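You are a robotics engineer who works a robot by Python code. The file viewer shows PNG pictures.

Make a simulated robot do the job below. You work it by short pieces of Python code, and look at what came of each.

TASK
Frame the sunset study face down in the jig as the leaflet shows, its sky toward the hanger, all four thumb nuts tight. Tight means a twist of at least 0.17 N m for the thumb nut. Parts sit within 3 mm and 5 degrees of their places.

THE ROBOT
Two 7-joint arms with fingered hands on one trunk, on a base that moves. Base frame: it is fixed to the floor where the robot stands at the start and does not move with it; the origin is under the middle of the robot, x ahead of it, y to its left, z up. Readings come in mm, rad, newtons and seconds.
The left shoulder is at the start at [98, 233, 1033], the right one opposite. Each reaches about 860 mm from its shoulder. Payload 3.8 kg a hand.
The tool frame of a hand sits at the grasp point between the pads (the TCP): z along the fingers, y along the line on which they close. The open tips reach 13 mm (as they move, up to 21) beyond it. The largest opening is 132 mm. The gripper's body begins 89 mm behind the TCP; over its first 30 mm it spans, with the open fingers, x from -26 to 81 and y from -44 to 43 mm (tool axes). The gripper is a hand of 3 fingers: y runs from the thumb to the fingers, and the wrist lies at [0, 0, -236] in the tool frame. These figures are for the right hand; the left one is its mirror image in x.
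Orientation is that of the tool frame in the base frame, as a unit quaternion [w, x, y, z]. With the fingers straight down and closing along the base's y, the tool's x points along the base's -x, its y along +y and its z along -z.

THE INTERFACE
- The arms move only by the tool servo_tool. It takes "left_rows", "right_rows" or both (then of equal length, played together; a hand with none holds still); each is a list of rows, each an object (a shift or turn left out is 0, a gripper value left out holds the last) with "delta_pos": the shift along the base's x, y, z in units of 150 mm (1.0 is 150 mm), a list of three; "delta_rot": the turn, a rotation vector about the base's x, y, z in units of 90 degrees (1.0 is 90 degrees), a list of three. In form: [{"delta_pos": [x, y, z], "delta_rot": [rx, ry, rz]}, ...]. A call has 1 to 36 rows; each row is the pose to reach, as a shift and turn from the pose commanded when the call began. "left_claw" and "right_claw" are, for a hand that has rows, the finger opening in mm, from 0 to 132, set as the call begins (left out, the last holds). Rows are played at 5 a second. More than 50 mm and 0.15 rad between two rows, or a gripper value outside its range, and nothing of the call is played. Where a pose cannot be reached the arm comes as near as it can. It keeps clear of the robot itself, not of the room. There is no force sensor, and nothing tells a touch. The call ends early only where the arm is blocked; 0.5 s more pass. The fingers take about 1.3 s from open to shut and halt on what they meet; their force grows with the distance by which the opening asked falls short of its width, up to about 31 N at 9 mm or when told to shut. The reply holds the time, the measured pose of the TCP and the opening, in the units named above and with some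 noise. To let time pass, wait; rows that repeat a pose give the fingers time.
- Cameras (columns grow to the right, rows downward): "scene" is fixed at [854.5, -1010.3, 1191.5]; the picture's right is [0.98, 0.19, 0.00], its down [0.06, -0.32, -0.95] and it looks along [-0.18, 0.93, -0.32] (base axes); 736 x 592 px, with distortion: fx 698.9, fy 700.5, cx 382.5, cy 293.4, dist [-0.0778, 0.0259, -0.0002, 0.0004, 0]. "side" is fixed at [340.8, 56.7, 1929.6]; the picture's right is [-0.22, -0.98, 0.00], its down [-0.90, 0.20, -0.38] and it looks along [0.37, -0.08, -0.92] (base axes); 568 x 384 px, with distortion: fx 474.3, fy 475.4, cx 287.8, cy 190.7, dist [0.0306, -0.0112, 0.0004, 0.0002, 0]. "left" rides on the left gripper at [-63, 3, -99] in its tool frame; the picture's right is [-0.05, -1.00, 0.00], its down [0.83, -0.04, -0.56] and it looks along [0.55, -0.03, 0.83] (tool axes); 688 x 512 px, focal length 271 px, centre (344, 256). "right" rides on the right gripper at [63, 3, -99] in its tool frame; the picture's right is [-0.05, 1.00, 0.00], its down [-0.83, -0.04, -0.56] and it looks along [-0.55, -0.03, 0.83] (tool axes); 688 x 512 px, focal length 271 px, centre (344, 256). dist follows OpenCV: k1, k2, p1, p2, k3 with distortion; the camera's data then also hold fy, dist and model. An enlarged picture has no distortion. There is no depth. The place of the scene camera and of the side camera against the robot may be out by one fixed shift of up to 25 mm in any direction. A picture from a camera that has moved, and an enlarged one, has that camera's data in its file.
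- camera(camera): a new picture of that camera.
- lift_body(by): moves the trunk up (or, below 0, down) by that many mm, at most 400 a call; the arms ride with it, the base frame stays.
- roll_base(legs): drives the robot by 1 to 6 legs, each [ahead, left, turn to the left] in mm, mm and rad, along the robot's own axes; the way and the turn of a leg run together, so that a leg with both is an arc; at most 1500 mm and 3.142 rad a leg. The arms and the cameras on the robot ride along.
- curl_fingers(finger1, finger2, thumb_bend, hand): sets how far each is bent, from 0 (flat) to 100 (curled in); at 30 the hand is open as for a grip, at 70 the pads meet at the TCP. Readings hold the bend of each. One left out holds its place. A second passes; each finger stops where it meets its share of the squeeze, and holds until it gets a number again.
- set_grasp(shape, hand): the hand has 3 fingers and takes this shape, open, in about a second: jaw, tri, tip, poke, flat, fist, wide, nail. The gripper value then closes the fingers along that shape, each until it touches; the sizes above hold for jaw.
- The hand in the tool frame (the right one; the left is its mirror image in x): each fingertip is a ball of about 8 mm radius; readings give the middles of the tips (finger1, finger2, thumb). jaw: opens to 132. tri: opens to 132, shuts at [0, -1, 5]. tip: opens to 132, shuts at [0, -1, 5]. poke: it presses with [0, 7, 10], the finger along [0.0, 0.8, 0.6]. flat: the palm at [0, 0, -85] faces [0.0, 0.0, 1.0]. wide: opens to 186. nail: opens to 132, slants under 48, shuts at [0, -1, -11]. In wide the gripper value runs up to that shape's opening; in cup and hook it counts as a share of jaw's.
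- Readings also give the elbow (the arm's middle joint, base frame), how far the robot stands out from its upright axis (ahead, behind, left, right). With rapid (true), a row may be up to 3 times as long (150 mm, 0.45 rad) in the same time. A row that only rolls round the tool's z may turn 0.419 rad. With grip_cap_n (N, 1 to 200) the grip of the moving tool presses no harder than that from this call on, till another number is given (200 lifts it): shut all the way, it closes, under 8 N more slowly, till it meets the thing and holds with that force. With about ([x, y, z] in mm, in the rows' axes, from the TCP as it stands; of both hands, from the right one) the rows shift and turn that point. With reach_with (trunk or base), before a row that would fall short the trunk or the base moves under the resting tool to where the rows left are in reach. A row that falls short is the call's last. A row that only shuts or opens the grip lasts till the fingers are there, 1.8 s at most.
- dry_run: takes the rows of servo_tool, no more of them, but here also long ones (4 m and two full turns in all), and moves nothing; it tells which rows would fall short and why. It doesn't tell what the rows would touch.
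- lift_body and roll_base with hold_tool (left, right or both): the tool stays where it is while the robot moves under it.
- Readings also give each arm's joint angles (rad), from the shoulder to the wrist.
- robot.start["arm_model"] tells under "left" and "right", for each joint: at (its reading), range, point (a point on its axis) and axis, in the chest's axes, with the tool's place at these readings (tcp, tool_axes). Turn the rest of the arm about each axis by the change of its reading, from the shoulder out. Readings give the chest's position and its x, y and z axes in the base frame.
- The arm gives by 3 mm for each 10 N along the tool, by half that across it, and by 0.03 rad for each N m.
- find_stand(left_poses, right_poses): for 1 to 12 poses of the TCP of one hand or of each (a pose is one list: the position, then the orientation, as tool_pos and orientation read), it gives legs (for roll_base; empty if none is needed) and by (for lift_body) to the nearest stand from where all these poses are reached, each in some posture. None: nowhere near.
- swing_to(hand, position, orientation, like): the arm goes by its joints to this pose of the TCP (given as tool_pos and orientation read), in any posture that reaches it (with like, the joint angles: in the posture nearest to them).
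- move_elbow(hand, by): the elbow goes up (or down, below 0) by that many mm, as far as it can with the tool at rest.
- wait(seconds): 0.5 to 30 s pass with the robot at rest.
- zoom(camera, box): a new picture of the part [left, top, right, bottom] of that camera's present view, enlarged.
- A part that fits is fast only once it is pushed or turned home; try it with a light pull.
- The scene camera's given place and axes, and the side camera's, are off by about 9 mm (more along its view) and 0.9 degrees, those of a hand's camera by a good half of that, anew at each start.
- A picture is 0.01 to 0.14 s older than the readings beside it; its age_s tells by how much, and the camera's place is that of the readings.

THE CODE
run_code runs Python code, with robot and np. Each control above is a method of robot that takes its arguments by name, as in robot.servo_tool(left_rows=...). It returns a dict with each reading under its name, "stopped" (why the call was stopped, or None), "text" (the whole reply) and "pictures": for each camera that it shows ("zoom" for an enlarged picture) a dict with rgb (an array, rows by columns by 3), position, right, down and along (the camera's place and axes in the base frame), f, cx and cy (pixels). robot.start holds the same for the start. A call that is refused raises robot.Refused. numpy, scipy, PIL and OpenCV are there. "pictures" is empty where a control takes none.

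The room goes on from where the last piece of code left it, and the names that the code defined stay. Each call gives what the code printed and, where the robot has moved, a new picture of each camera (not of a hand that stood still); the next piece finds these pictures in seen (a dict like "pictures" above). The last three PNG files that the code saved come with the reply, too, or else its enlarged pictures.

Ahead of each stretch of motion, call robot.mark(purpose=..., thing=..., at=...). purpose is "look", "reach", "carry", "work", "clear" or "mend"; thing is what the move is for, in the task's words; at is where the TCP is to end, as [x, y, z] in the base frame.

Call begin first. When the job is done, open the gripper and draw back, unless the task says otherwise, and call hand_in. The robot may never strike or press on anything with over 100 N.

Request:
begin()

```text
The code runs in /workdir/runs/start0.
t: 0.0
left_tool_pos: [546.8, 315.8, 1028.5]
left_orientation: [0.0, -0.001, 1.0, 0.0]
left_grip_width: 132.1
left_shape: jaw
left_bend: [30.0, 30.0, 30.0]
left_fingertips: [[-11.6, 74.0, 5.1], [11.6, 74.2, 4.9], [-0.3, -75.6, 4.3]]
left_joint angles: [2.232, 1.354, -1.115, 1.41, -1.344, 2.011, -0.929]
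left_elbow: [316.9, 451.5, 1132.4]
right_tool_pos: [422.3, -119.8, 1028.4]
right_orientation: [-0.001, 0.001, 1.0, 0.0]
right_grip_width: 131.9
right_shape: jaw
right_bend: [30.0, 30.0, 30.0]
right_fingertips: [[11.7, 74.0, 4.7], [-11.9, 74.0, 4.5], [-0.5, -75.0, 4.1]]
right_joint angles: [2.224, 1.061, -0.876, 1.88, 2.014, -2.011, -0.094]
right_elbow: [370.4, -380.8, 1126.2]
trunk travel left (down, up): [-325.0, 157.0]
robot x, y, heading: [-0.9, 0.1, -0.002]
stands out: [633.0, 283.0, 521.0, 452.0]
chest position: [50.9, -0.2, 1025.0]
chest axes: [[0.8578, 0.0, -0.514], [0.0, 1.0, 0.0], [0.514, 0.0, 0.8578]]
at 0 s; pictures: scene, right, left, side
```

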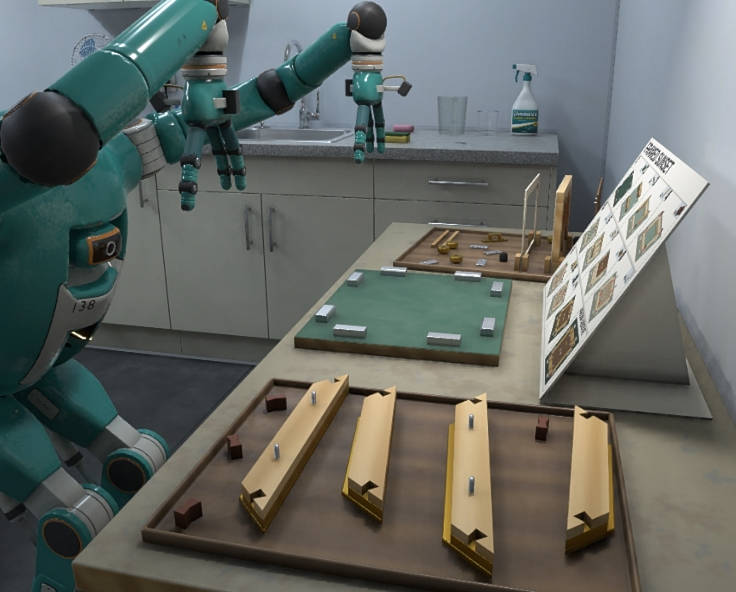

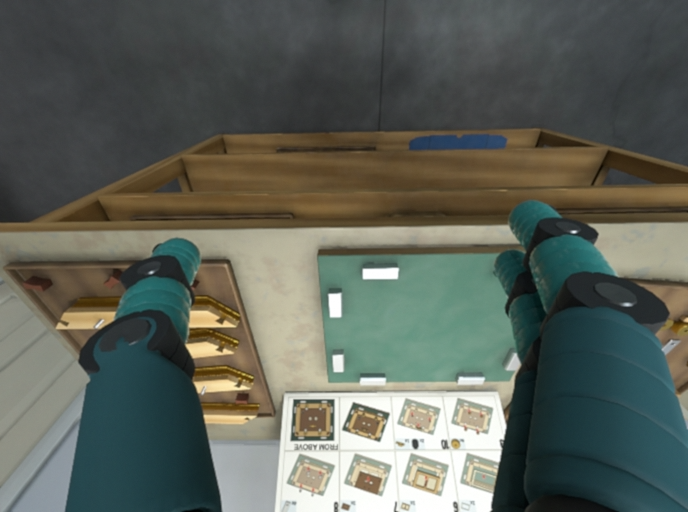

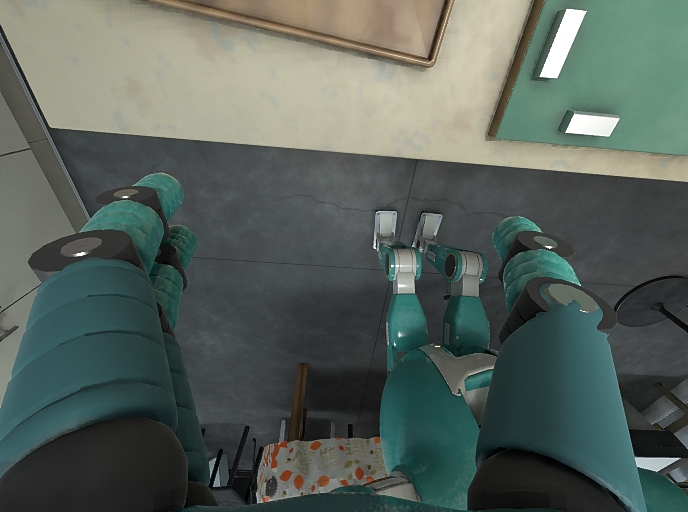

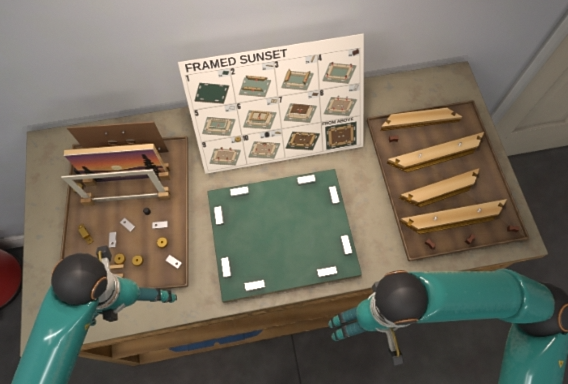

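```python
from PIL import Image
import json
print(robot.start.keys())
for k,v in robot.start['pictures'].items():
    print(k,{a:(b if a!='rgb' else b.shape) for a,b in v.items()})
print(json.dumps(robot.start['arm_model'],default=str))
r=robot.zoom(camera='side',box=[175,30,375,180])
print(r['text']); 
print({a:(b if a!='rgb' else b.shape) for a,b in r['pictures']['zoom'].items()})
```

```text
dict_keys(['stopped', 'text', 't', 'left_tool_pos', 'left_orientation', 'left_grip_width', 'left_shape', 'left_bend', 'left_fingertips', 'left_joint angles', 'left_elbow', 'right_tool_pos', 'right_orientation', 'right_grip_width', 'right_shape', 'right_bend', 'right_fingertips', 'right_joint angles', 'right_elbow', 'trunk travel left (down, up)', 'robot x, y, heading', 'stands out', 'chest position', 'chest axes', 'pictures', 'arm_model'])
scene {'position': array([  854.5, -1010.3,  1191.5]), 'right': array([0.9822, 0.1878, 0.    ]), 'down': array([ 0.0603, -0.3155, -0.947 ]), 'along': array([-0.1779,  0.9302, -0.3212]), 'f': 698.9, 'cx': 382.5, 'cy': 293.4, 'fy': 700.5, 'dist': array([-0.0778,  0.0259, -0.0002,  0.0004,  0.    ]), 'model': 'radial', 'age_s': 0.068, 'rgb': (592, 736, 3)}
right {'position': array([ 361.1, -118.2, 1128.5]), 'right': array([5.330e-02, 9.986e-01, 5.000e-04]), 'down': array([ 0.8308, -0.0446,  0.5547]), 'along': array([ 0.5539, -0.0291, -0.832 ]), 'f': 271.2, 'cx': 344.0, 'cy': 256.0, 'age_s': 0.044, 'rgb': (512, 688, 3)}
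left {'position': array([ 608.7,  319.4, 1126.5]), 'right': array([ 5.150e-02, -9.986e-01,  7.000e-04]), 'down': array([-0.8314, -0.0425,  0.554 ]), 'along': array([-0.5533, -0.029 , -0.8325]), 'f': 271.2, 'cx': 344.0, 'cy': 256.0, 'age_s': 0.026, 'rgb': (512, 688, 3)}
side {'position': array([ 340.8,   56.7, 1929.6]), 'right': array([-0.2171, -0.9761,  0.    ]), 'down': array([-0.9014,  0.2005, -0.3838]), 'along': array([ 0.3746, -0.0833, -0.9234]), 'f': 474.3, 'cx': 287.8, 'cy': 190.7, 'fy': 475.4, 'dist': array([ 0.0306, -0.0112,  0.0004,  0.0002,  0.    ]), 'model': 'radial', 'age_s': 0.098, 'rgb': (384, 568, 3)}
{"left": {"at": [2.23297, 1.3542, -1.11579, 1.4104, -1.3439, 2.00992, -0.92921], "range": [[-1.15192, 2.96706], [-0.40143, 2.56563], [-2.56563, 2.56563], [0.03491, 2.51327], [-2.86234, 2.86234], [-2.00713, 2.00713], [-3.00197, 3.00197]], "point": [[20.0, 173.9, 0.0], [36.1, 233.2, 31.5], [73.8, 304.8, 84.4], [171.9, 452.3, 227.3], [220.1, 425.5, 310.4], [301.7, 316.0, 459.7], [330.0, 316.0, 412.5]], "axis": [[0.0, -0.9553, -0.2955], [-0.6148, -0.2331, 0.7534], [-0.3895, -0.741, -0.5471], [0.8536, -0.0674, -0.5165], [-0.4035, 0.5413, -0.7377], [0.513, 0.8015, 0.3075], [-0.5142, 0.0, 0.8577]], "slides": [false, false, false, false, false, false, false], "tcp": [423.3, 316.0, 257.0], "tool_axes": [[-0.8577, -0.0004, -0.5142], [-0.0003, 1.0, -0.0003], [0.5142, 0.0, -0.8577]]}, "right": {"at": [2.22407, 1.06203, -0.87563, 1.88042, 2.01376, -2.0101, -0.09407], "range": [[-1.15192, 2.96706], [-0.40143, 2.56563], [-2.56563, 2.56563], [0.03491, 2.51327], [-2.86234, 2.86234], [-2.00713, 2.00713], [-3.00197, 3.00197]], "point": [[20.0, -173.9, 0.0], [36.2, -233.2, 31.3], [91.8, -284.4, 91.7], [222.4, -381.0, 251.2], [225.0, -303.1, 313.4], [195.7, -120.8, 396.3], [224.0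, -120.8, 349.1]], "axis": [[0.0, -0.9553, 0.2955], [0.6078, -0.2347, -0.7586], [0.5745, -0.5296, 0.6241], [-0.8179, -0.3419, 0.4628], [-0.1448, 0.9008, 0.4094], [0.8537, -0.0955, 0.512], [0.5144, 0.0004, -0.8576]], "slides": [false, false, false, false, false, false, false], "tcp": [317.3, -120.8, 193.6], "tool_axes": [[-0.8576, 0.0016, -0.5144], [0.0012, 1.0, 0.0012], [0.5144, 0.0004, -0.8576]]}}
2.57 times; it has an f, cx and cy of its own
{'position': array([ 340.8,   56.7, 1929.6]), 'right': array([-0.2171, -0.9761,  0.    ]), 'down': array([-0.9014,  0.2005, -0.3838]), 'along': array([ 0.3746, -0.0833, -0.9234]), 'f': 1217.4, 'cx': 316.7, 'cy': 410.2, 'age_s': 0.098, 'rgb': (383, 568, 3)}
at 0 s; pictures: 002_zoom.png
```

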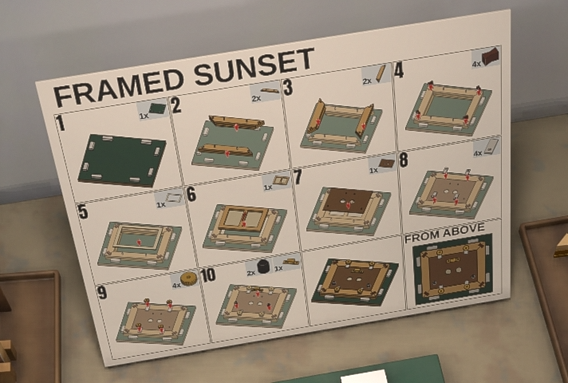

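```python
def Z(cam,box,name=None):
    r=robot.zoom(camera=cam,box=[int(b) for b in box])
    p=r['pictures']['zoom']
    if name: Image.fromarray(p['rgb']).save(name)
    return p
ps=[]
for box in ([185,62,280,126],[265,45,360,109],[195,105,290,169],[275,95,370,159]):
    ps.append(Z('side',box))
print([p['rgb'].shape for p in ps])
for i in range(2):
    im=np.concatenate([ps[2*i]['rgb'][:380],ps[2*i+1]['rgb'][:380]],axis=1)
    Image.fromarray(im).resize((im.shape[1]*3//2,im.shape[0]*3//2),Image.LANCZOS).save(f'leaf{i}.png')
```

```text
[(383, 568, 3), (383, 568, 3), (383, 568, 3), (383, 568, 3)]
at 0 s; pictures: leaf0.png, leaf1.png
```

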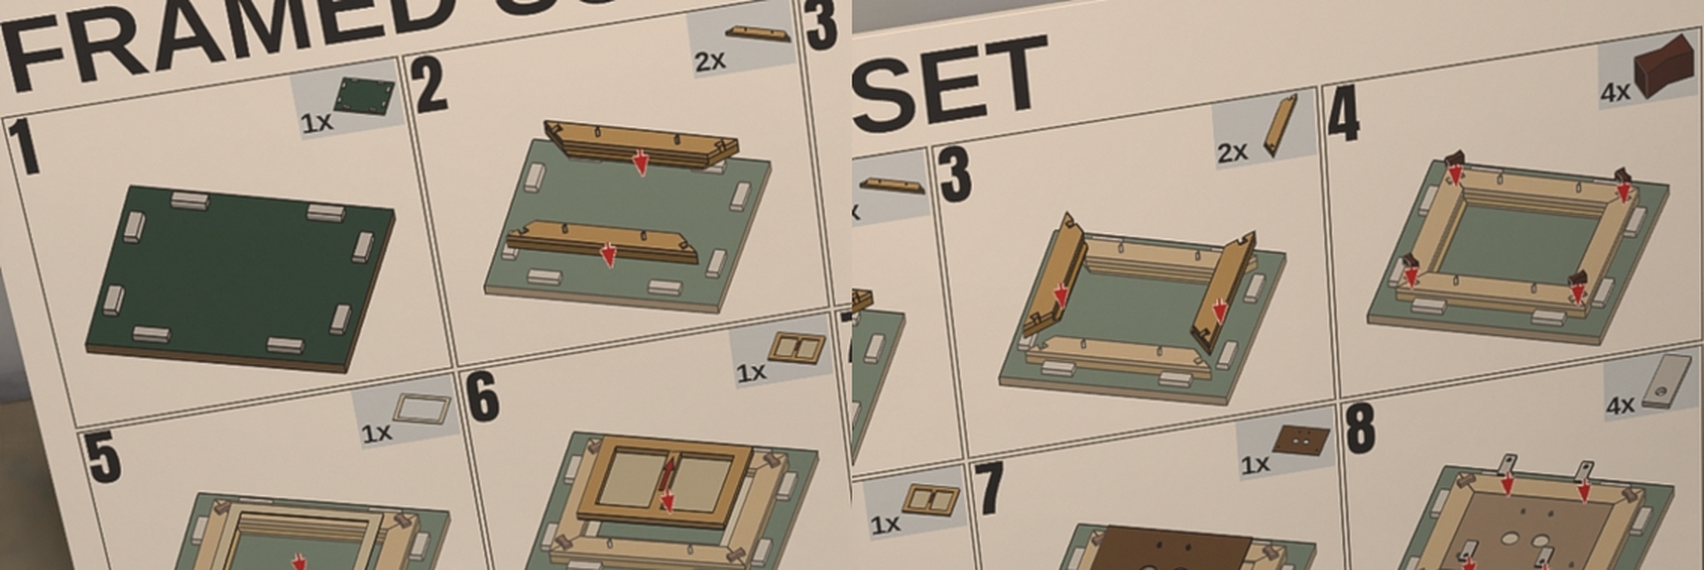

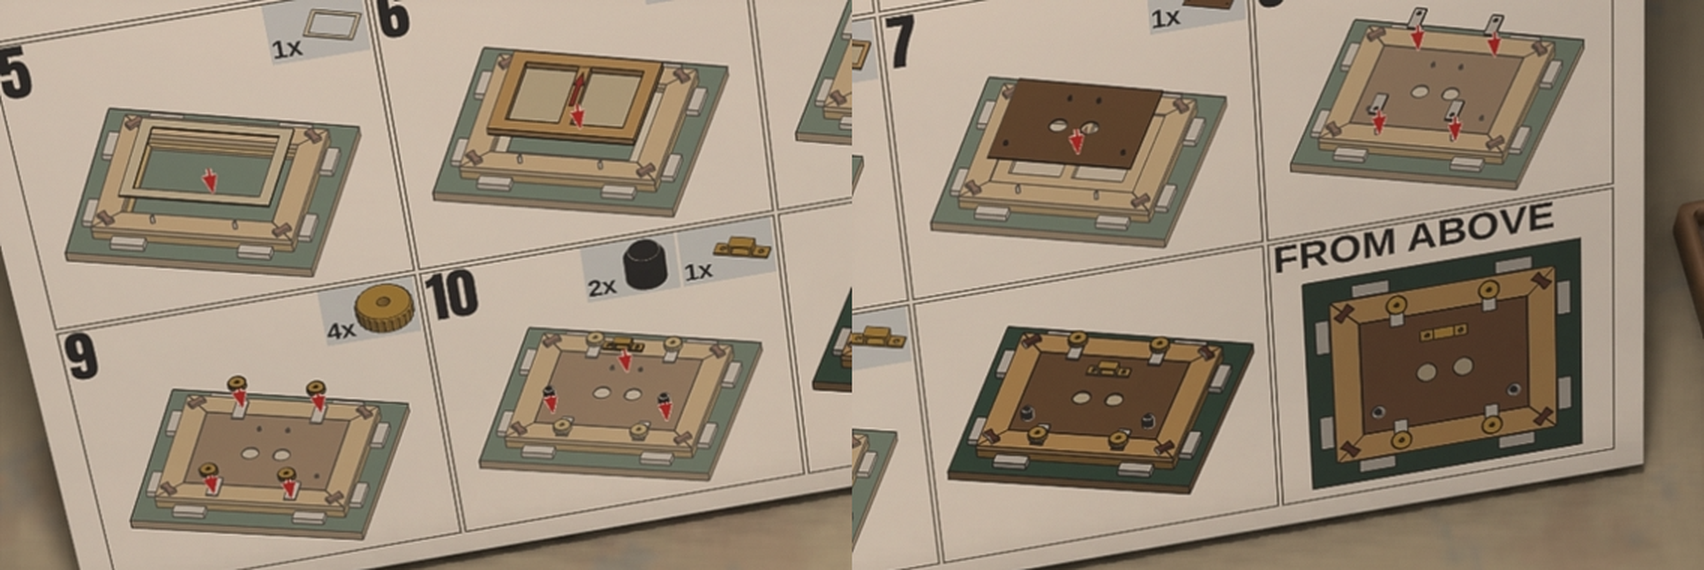

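```python
def up(p,name,s=2):
    im=Image.fromarray(p['rgb']); im.resize((int(im.width*s),int(im.height*s)),Image.LANCZOS).save(name)
p1=Z('side',[50,115,200,215]); up(p1,'a.png')
p2=Z('side',[60,195,195,286]); up(p2,'b.png')
p3=Z('side',[350,95,560,265]); up(p3,'c.png')
```

```text
at 0 s; pictures: a.png, b.png, c.png
```

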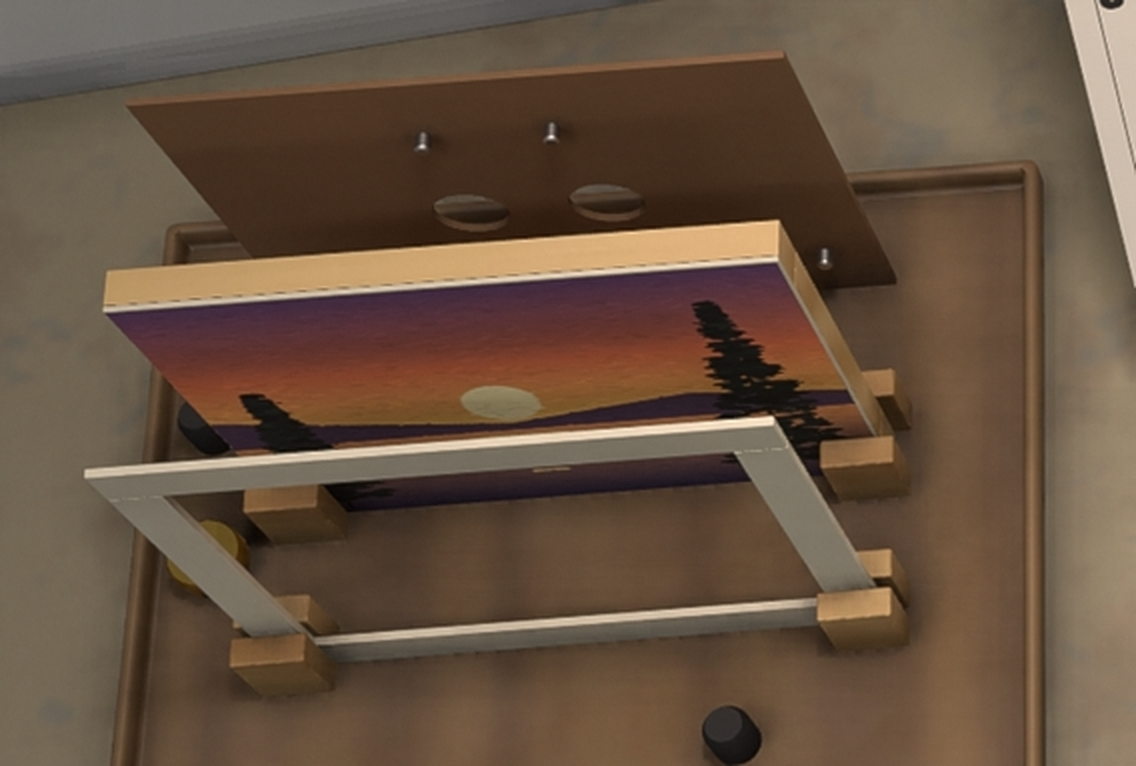

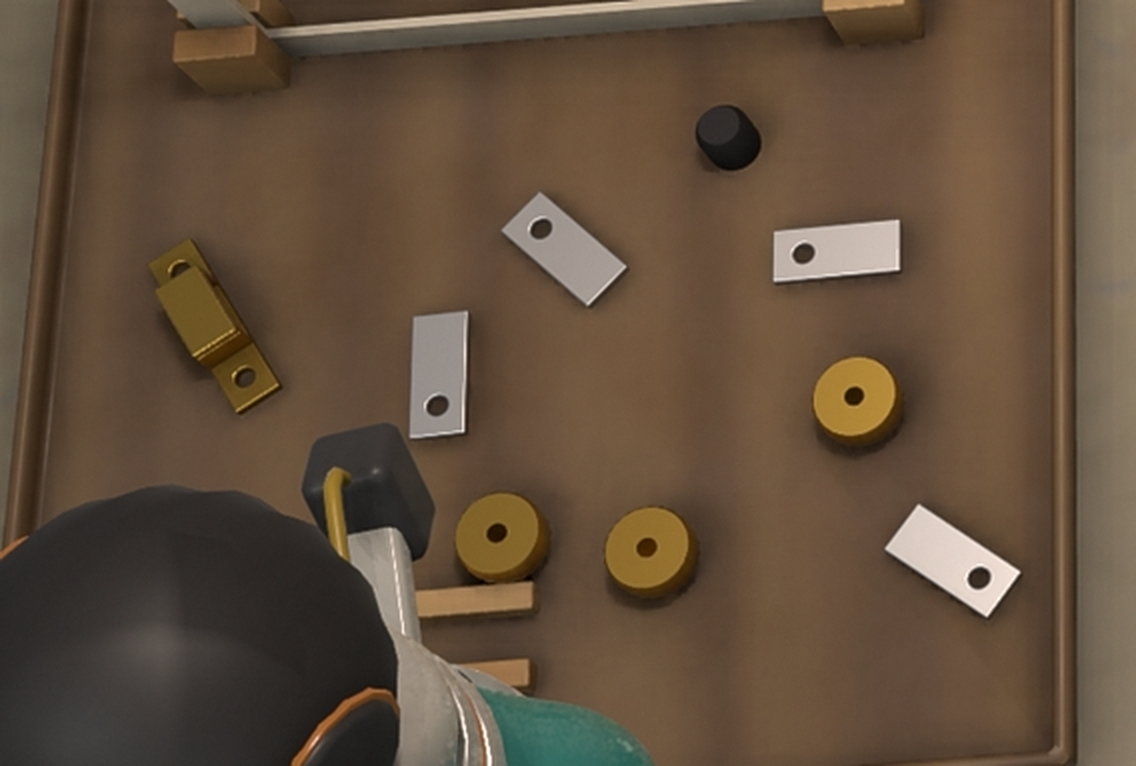

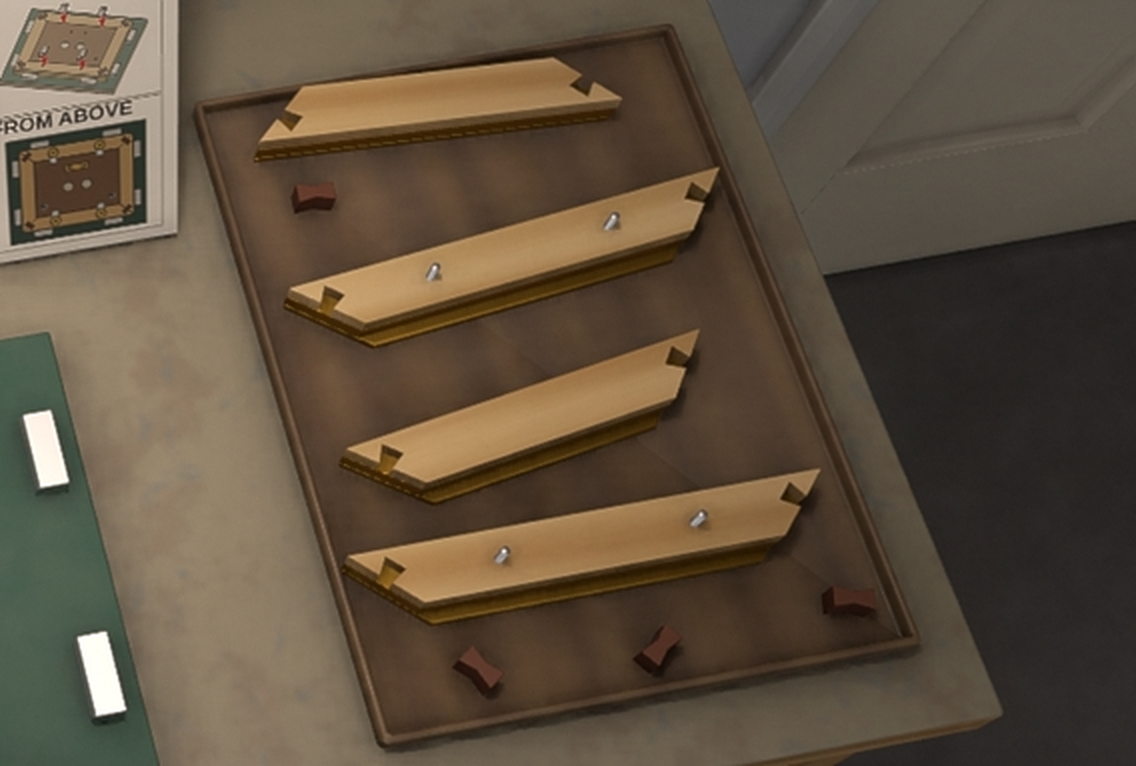

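```python
p1=Z('scene',[390,160,620,290]); up(p1,'a.png')
p2=Z('scene',[130,360,400,577]); up(p2,'b.png')
p3=Z('scene',[400,370,660,590]); up(p3,'c.png')
```

```text
at 0 s; pictures: a.png, b.png, c.png
```

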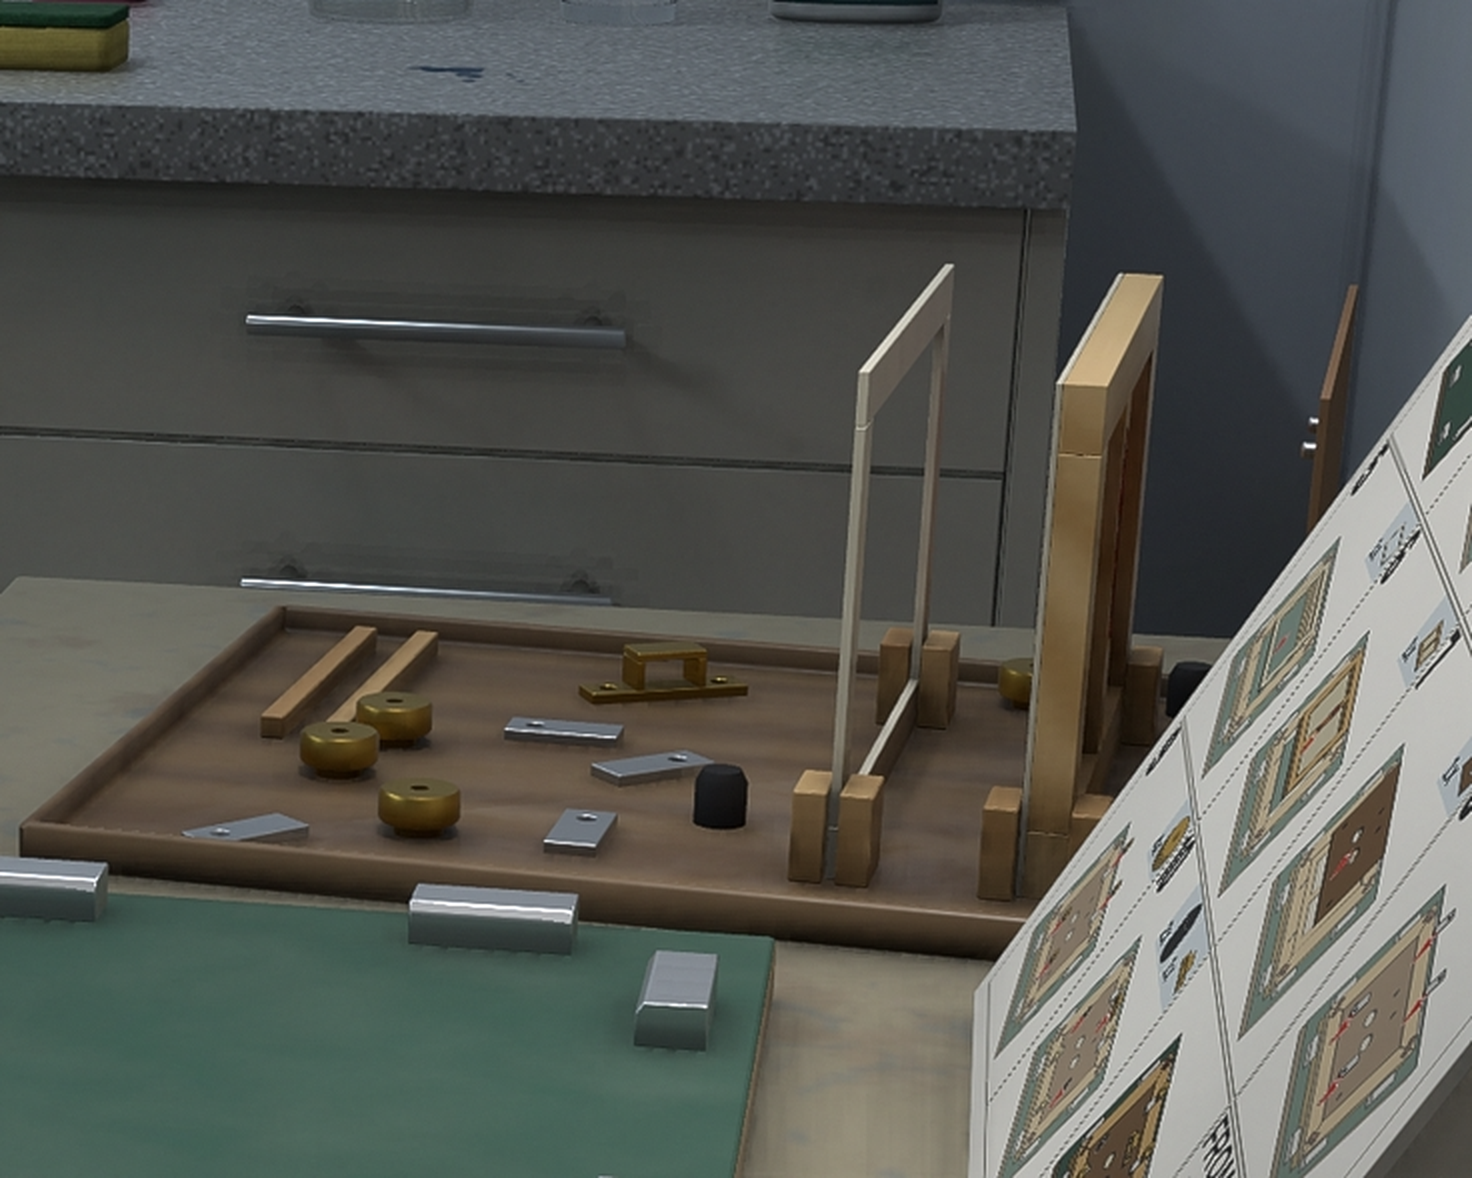

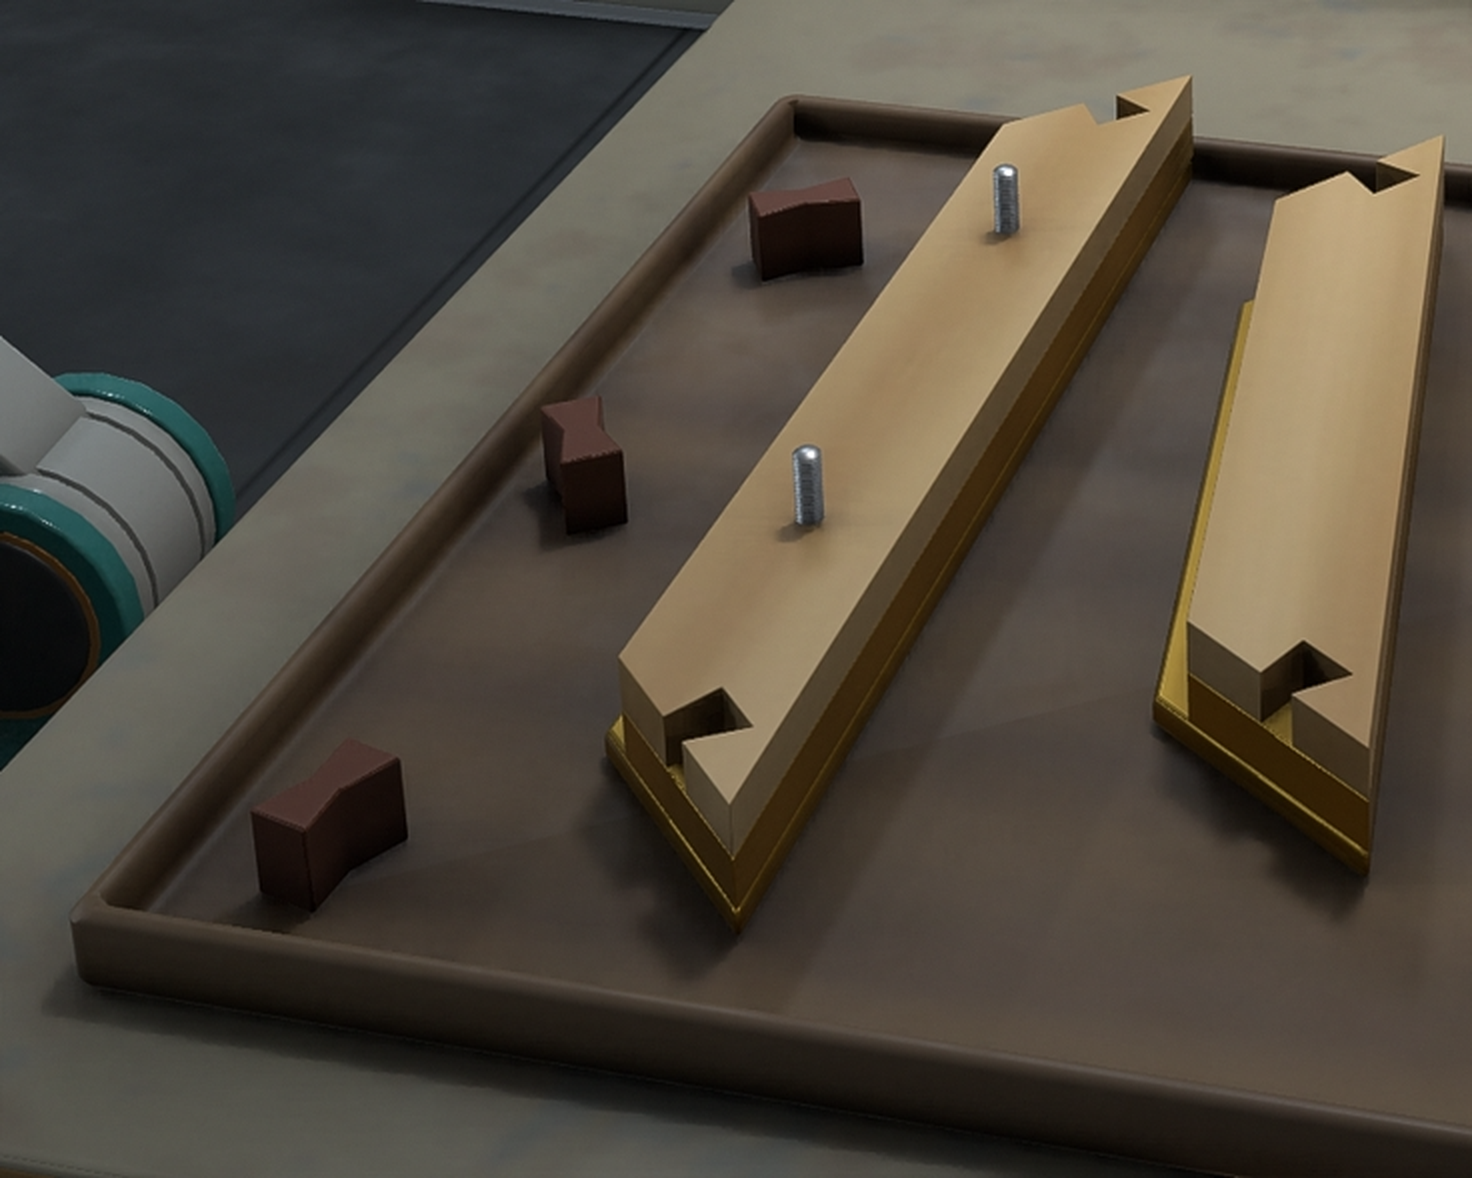

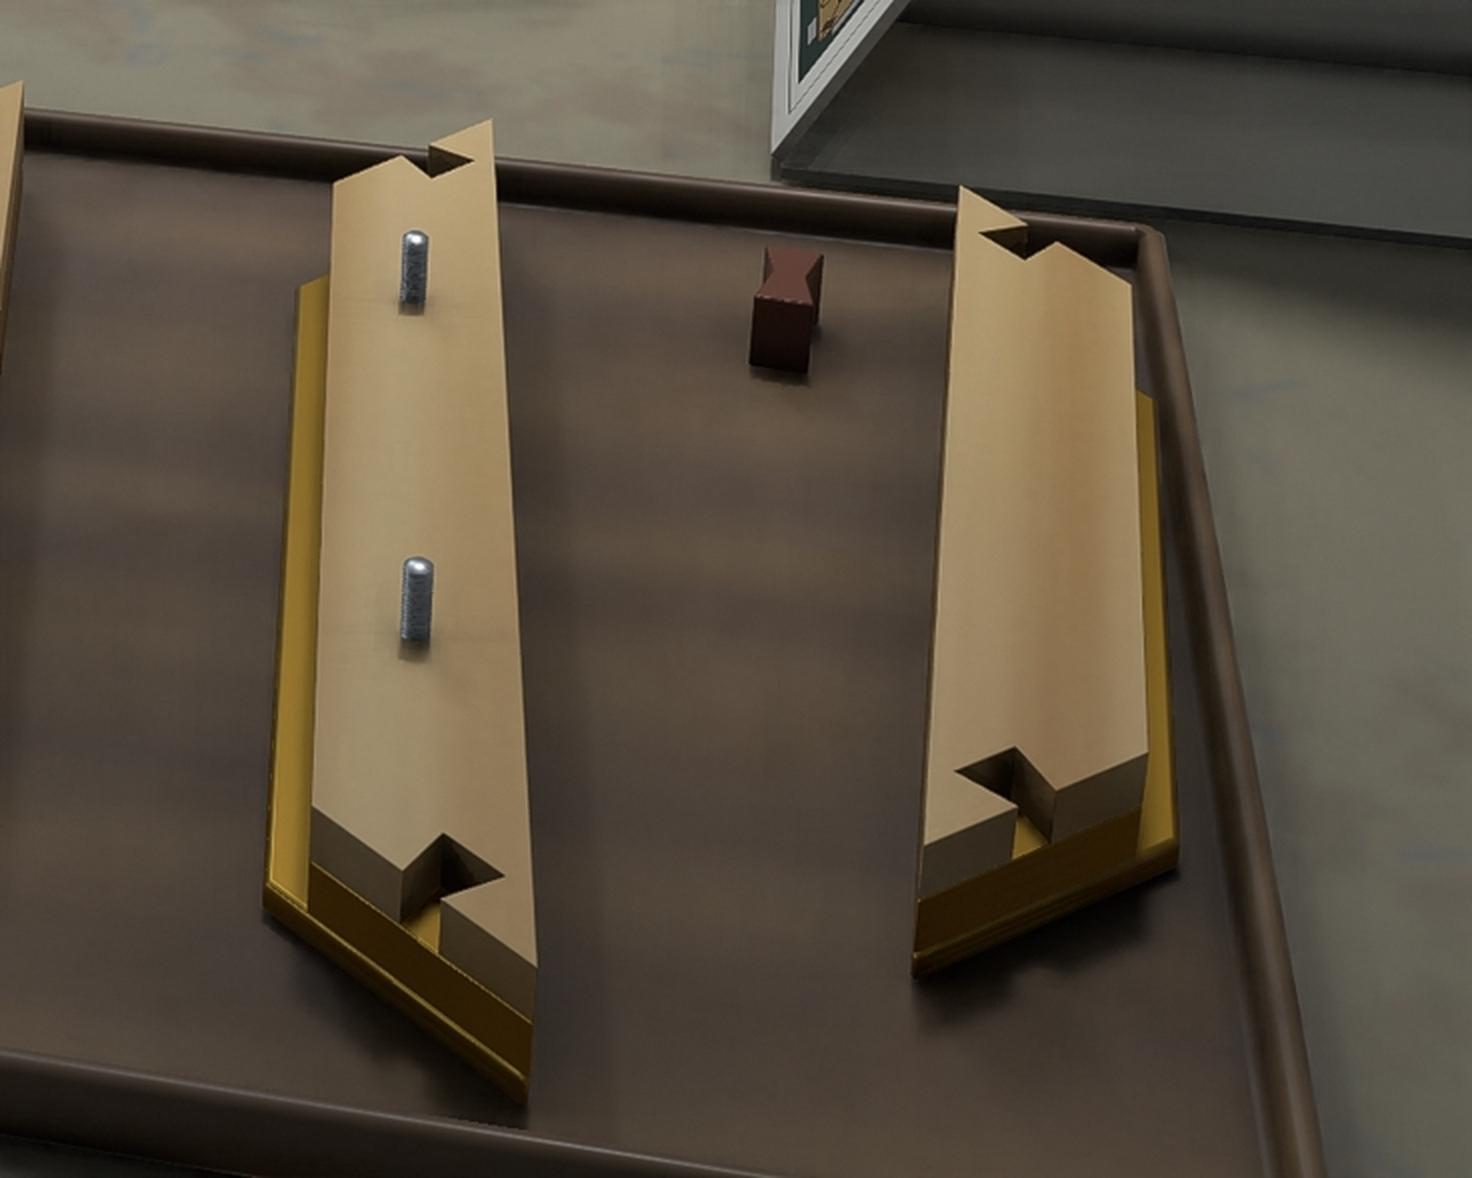

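```python
J1=Z('side',[180,162,390,304]); up(J1,'a.png',2)
J2=Z('scene',[285,240,525,375]); up(J2,'b.png',2)
J3=Z('right',[300,230,530,400]); up(J3,'c.png',2)
for J in (J1,J2,J3): print({a:(b if a!='rgb' else b.shape) for a,b in J.items()})
```

```text
{'position': array([ 340.8,   56.7, 1929.6]), 'right': array([-0.2171, -0.9761,  0.    ]), 'down': array([-0.9014,  0.2005, -0.3838]), 'along': array([ 0.3746, -0.0833, -0.9234]), 'f': 1284.1, 'cx': 291.4, 'cy': 77.4, 'age_s': 0.098, 'rgb': (383, 568, 3)}
{'position': array([  854.5, -1010.3,  1191.5]), 'right': array([0.9822, 0.1878, 0.    ]), 'down': array([ 0.0603, -0.3155, -0.947 ]), 'along': array([-0.1779,  0.9302, -0.3212]), 'f': 2135.6, 'cx': 298.7, 'cy': 251.1, 'age_s': 0.068, 'rgb': (589, 736, 3)}
{'position': array([ 361.1, -118.2, 1128.5]), 'right': array([5.330e-02, 9.986e-01, 5.000e-04]), 'down': array([ 0.8308, -0.0446,  0.5547]), 'along': array([ 0.5539, -0.0291, -0.832 ]), 'f': 811.2, 'cx': 131.6, 'cy': 79.5, 'age_s': 0.044, 'rgb': (512, 688, 3)}
at 0 s; pictures: a.png, b.png, c.png
```

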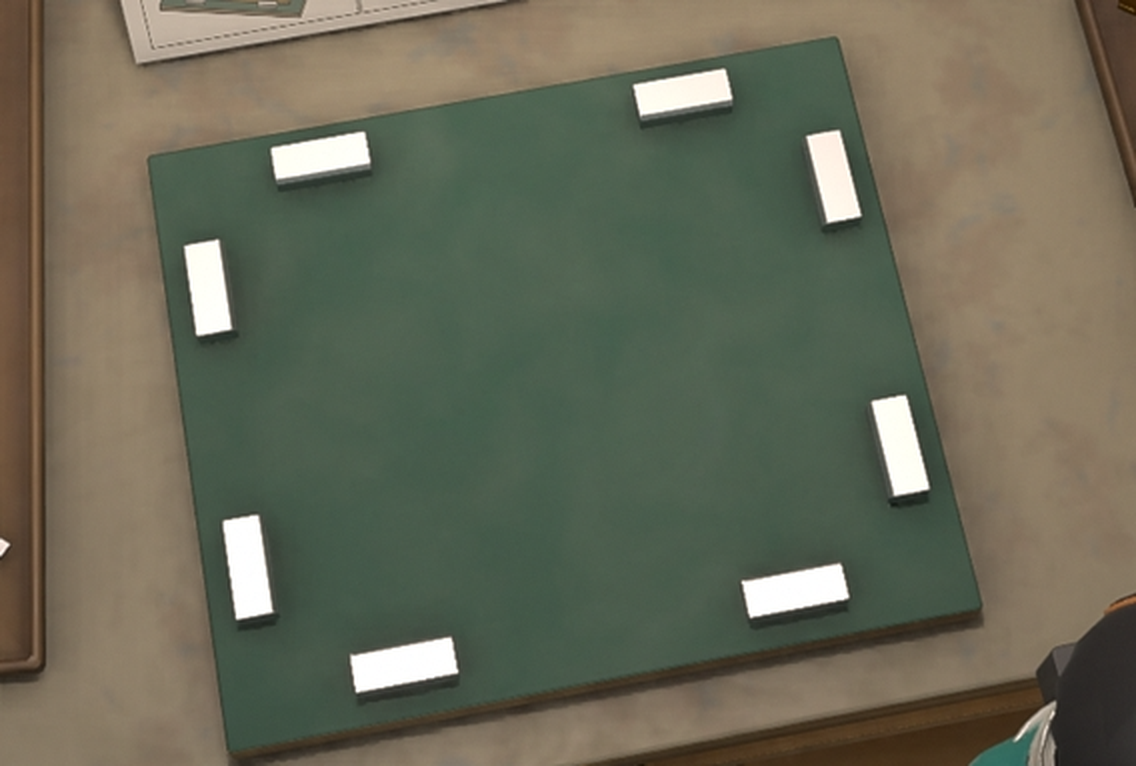

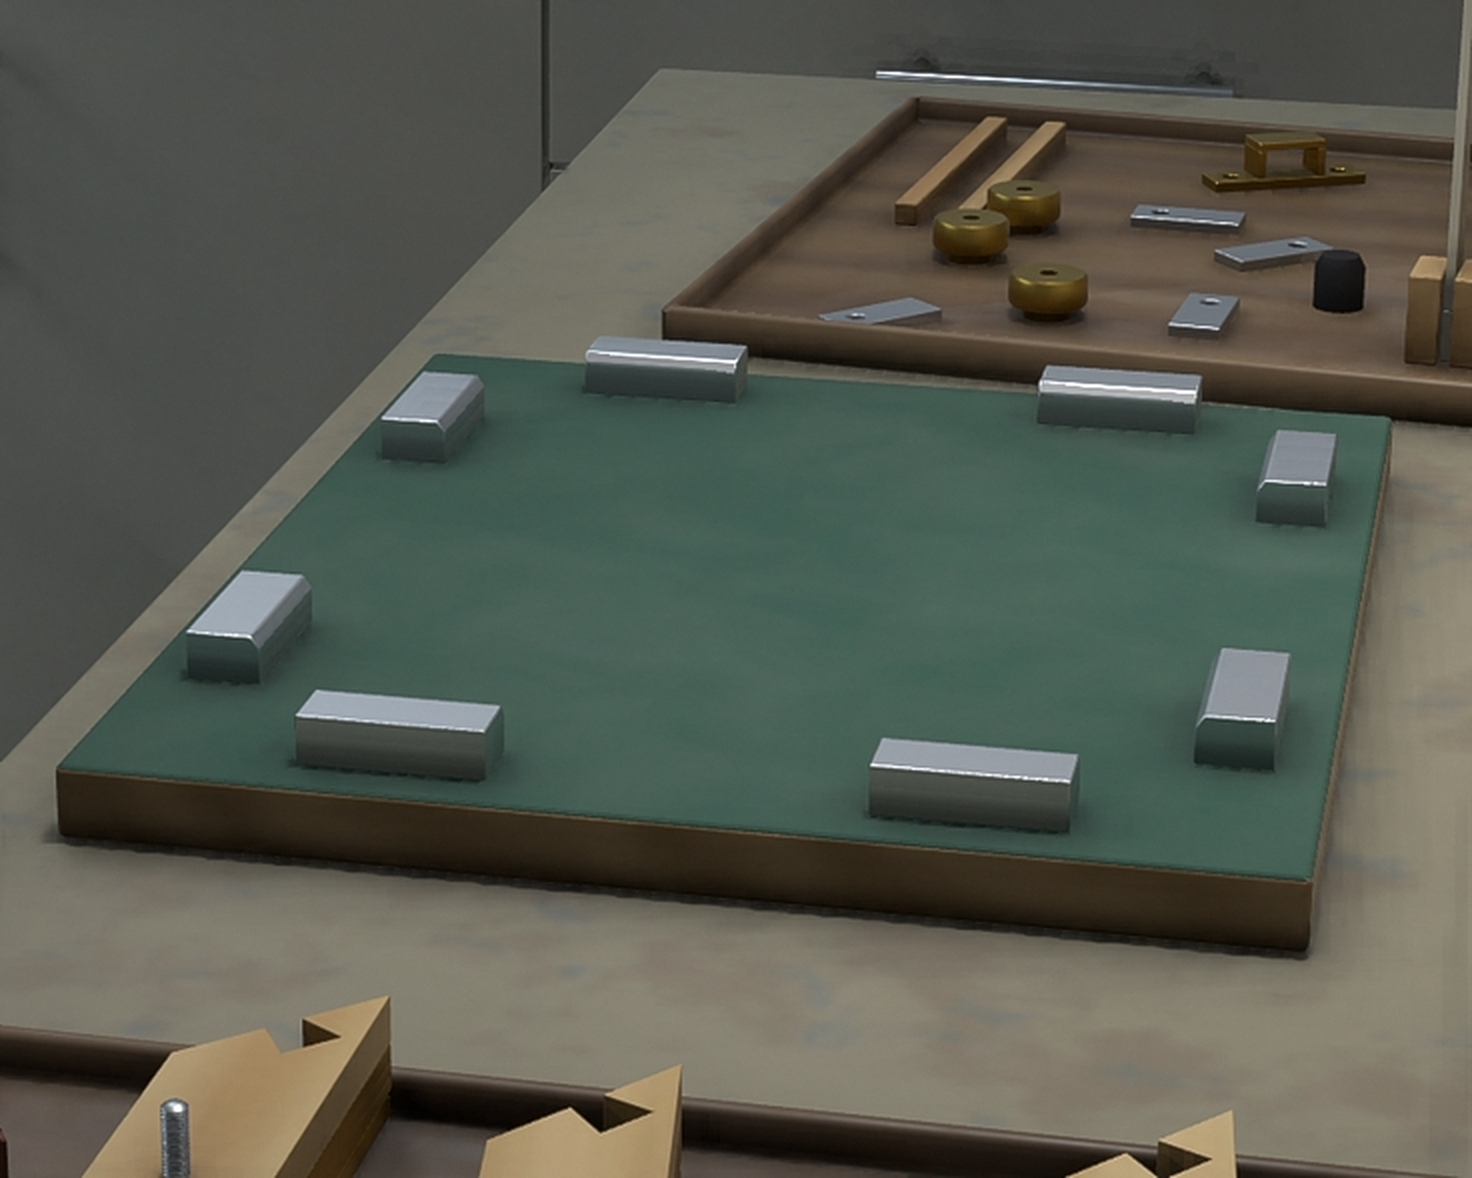

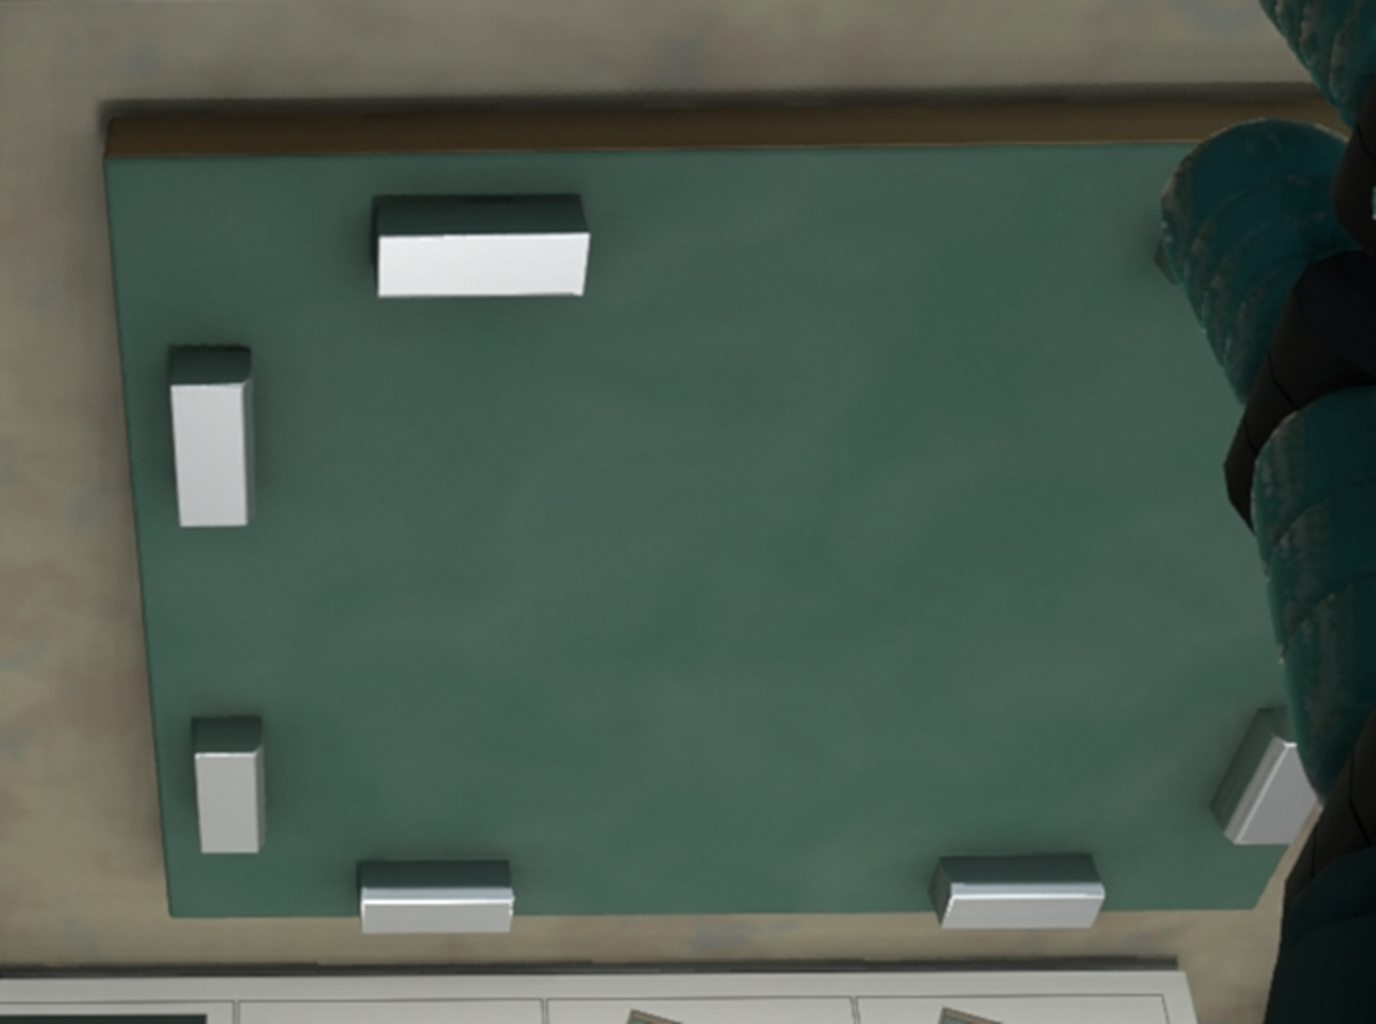

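```python
import cv2
from scipy.spatial.transform import Rotation as Rot, Slerp
from scipy.optimize import least_squares
from PIL import ImageDraw
np.set_printoptions(precision=2,suppress=True,linewidth=150)
def q2R(q): return Rot.from_quat([q[1],q[2],q[3],q[0]]).as_matrix()
def R2q(R):
    q=Rot.from_matrix(R).as_quat(); return [q[3],q[0],q[1],q[2]]
def camR(p):
    M=np.stack([p['right'],p['down'],p['along']],axis=1).astype(float)
    U,_,Vt=np.linalg.svd(M); return U@Vt
def ray0(p,uv):
    d=np.array([(uv[0]-p['cx'])/p['f'],(uv[1]-p['cy'])/p.get('fy',p['f']),1.0])
    d=camR(p)@d; return np.array(p['position'],float),d/np.linalg.norm(d)
def tri0(obs):
    A=np.zeros((3,3));b=np.zeros(3)
    for p,uv in obs:
        o,d=ray0(p,uv);M=np.eye(3)-np.outer(d,d);A+=M;b+=M@o
    X=np.linalg.solve(A,b)
    return X,[float(np.linalg.norm(np.cross(X-ray0(p,uv)[0],ray0(p,uv)[1]))) for p,uv in obs]
h=lambda *a: np.array(a)/2
print(tri0([(J1,h(981,607)),(J2,h(58,767)),(J3,h(105,158))]))
print(tri0([(J1,h(837,37)),(J2,h(1312,881)),(J3,h(169,917))]))
print(tri0([(J1,h(148,157)),(J2,h(1391,418)),(J3,h(1256,908))]))
print(tri0([(J1,h(229,752)),(J2,h(434,354))]))
F1=Z('scene',[150,110,275,215]); F2=Z('scene',[305,70,430,170]); F3=Z('side',[315,290,410,354]); F4=Z('side',[90,262,185,326])
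F5=Z('left',[470,0,670,150])
def tile(ps,name,s=1,cols=2):
    ims=[Image.fromarray(p['rgb'] if isinstance(p,dict) else p) for p in ps]
    ims=[im.resize((int(im.width*s),int(im.height*s)),Image.LANCZOS) for im in ims]
    W=max(i.width for i in ims);H=max(i.height for i in ims)
    rows=(len(ims)+cols-1)//cols
    out=Image.new('RGB',(W*cols,H*rows))
    for k,im in enumerate(ims): out.paste(im,((k%cols)*W,(k//cols)*H))
    out.save(name); print(name,'cell',W,H)
tile([F1,F2],'a.png'); tile([F3,F4],'b.png'); up(F5,'c.png',1)
```

```text
(array([ 557.12, -162.79,  826.4 ]), [13.527607317276386, 11.799993568286963, 2.6863553387975627])
(array([ 837.  , -173.93,  829.05]), [15.515412584543165, 10.172113024863648, 7.788705399539394])
(array([846.88, 159.31, 829.76]), [16.27800324383948, 12.01057285077, 10.614331402987583])
(array([566.72, 167.52, 823.91]), [13.398655624613522, 13.39865562461333])
a.png cell 736 589
b.png cell 568 383
at 0 s; pictures: a.png, b.png, c.png
```

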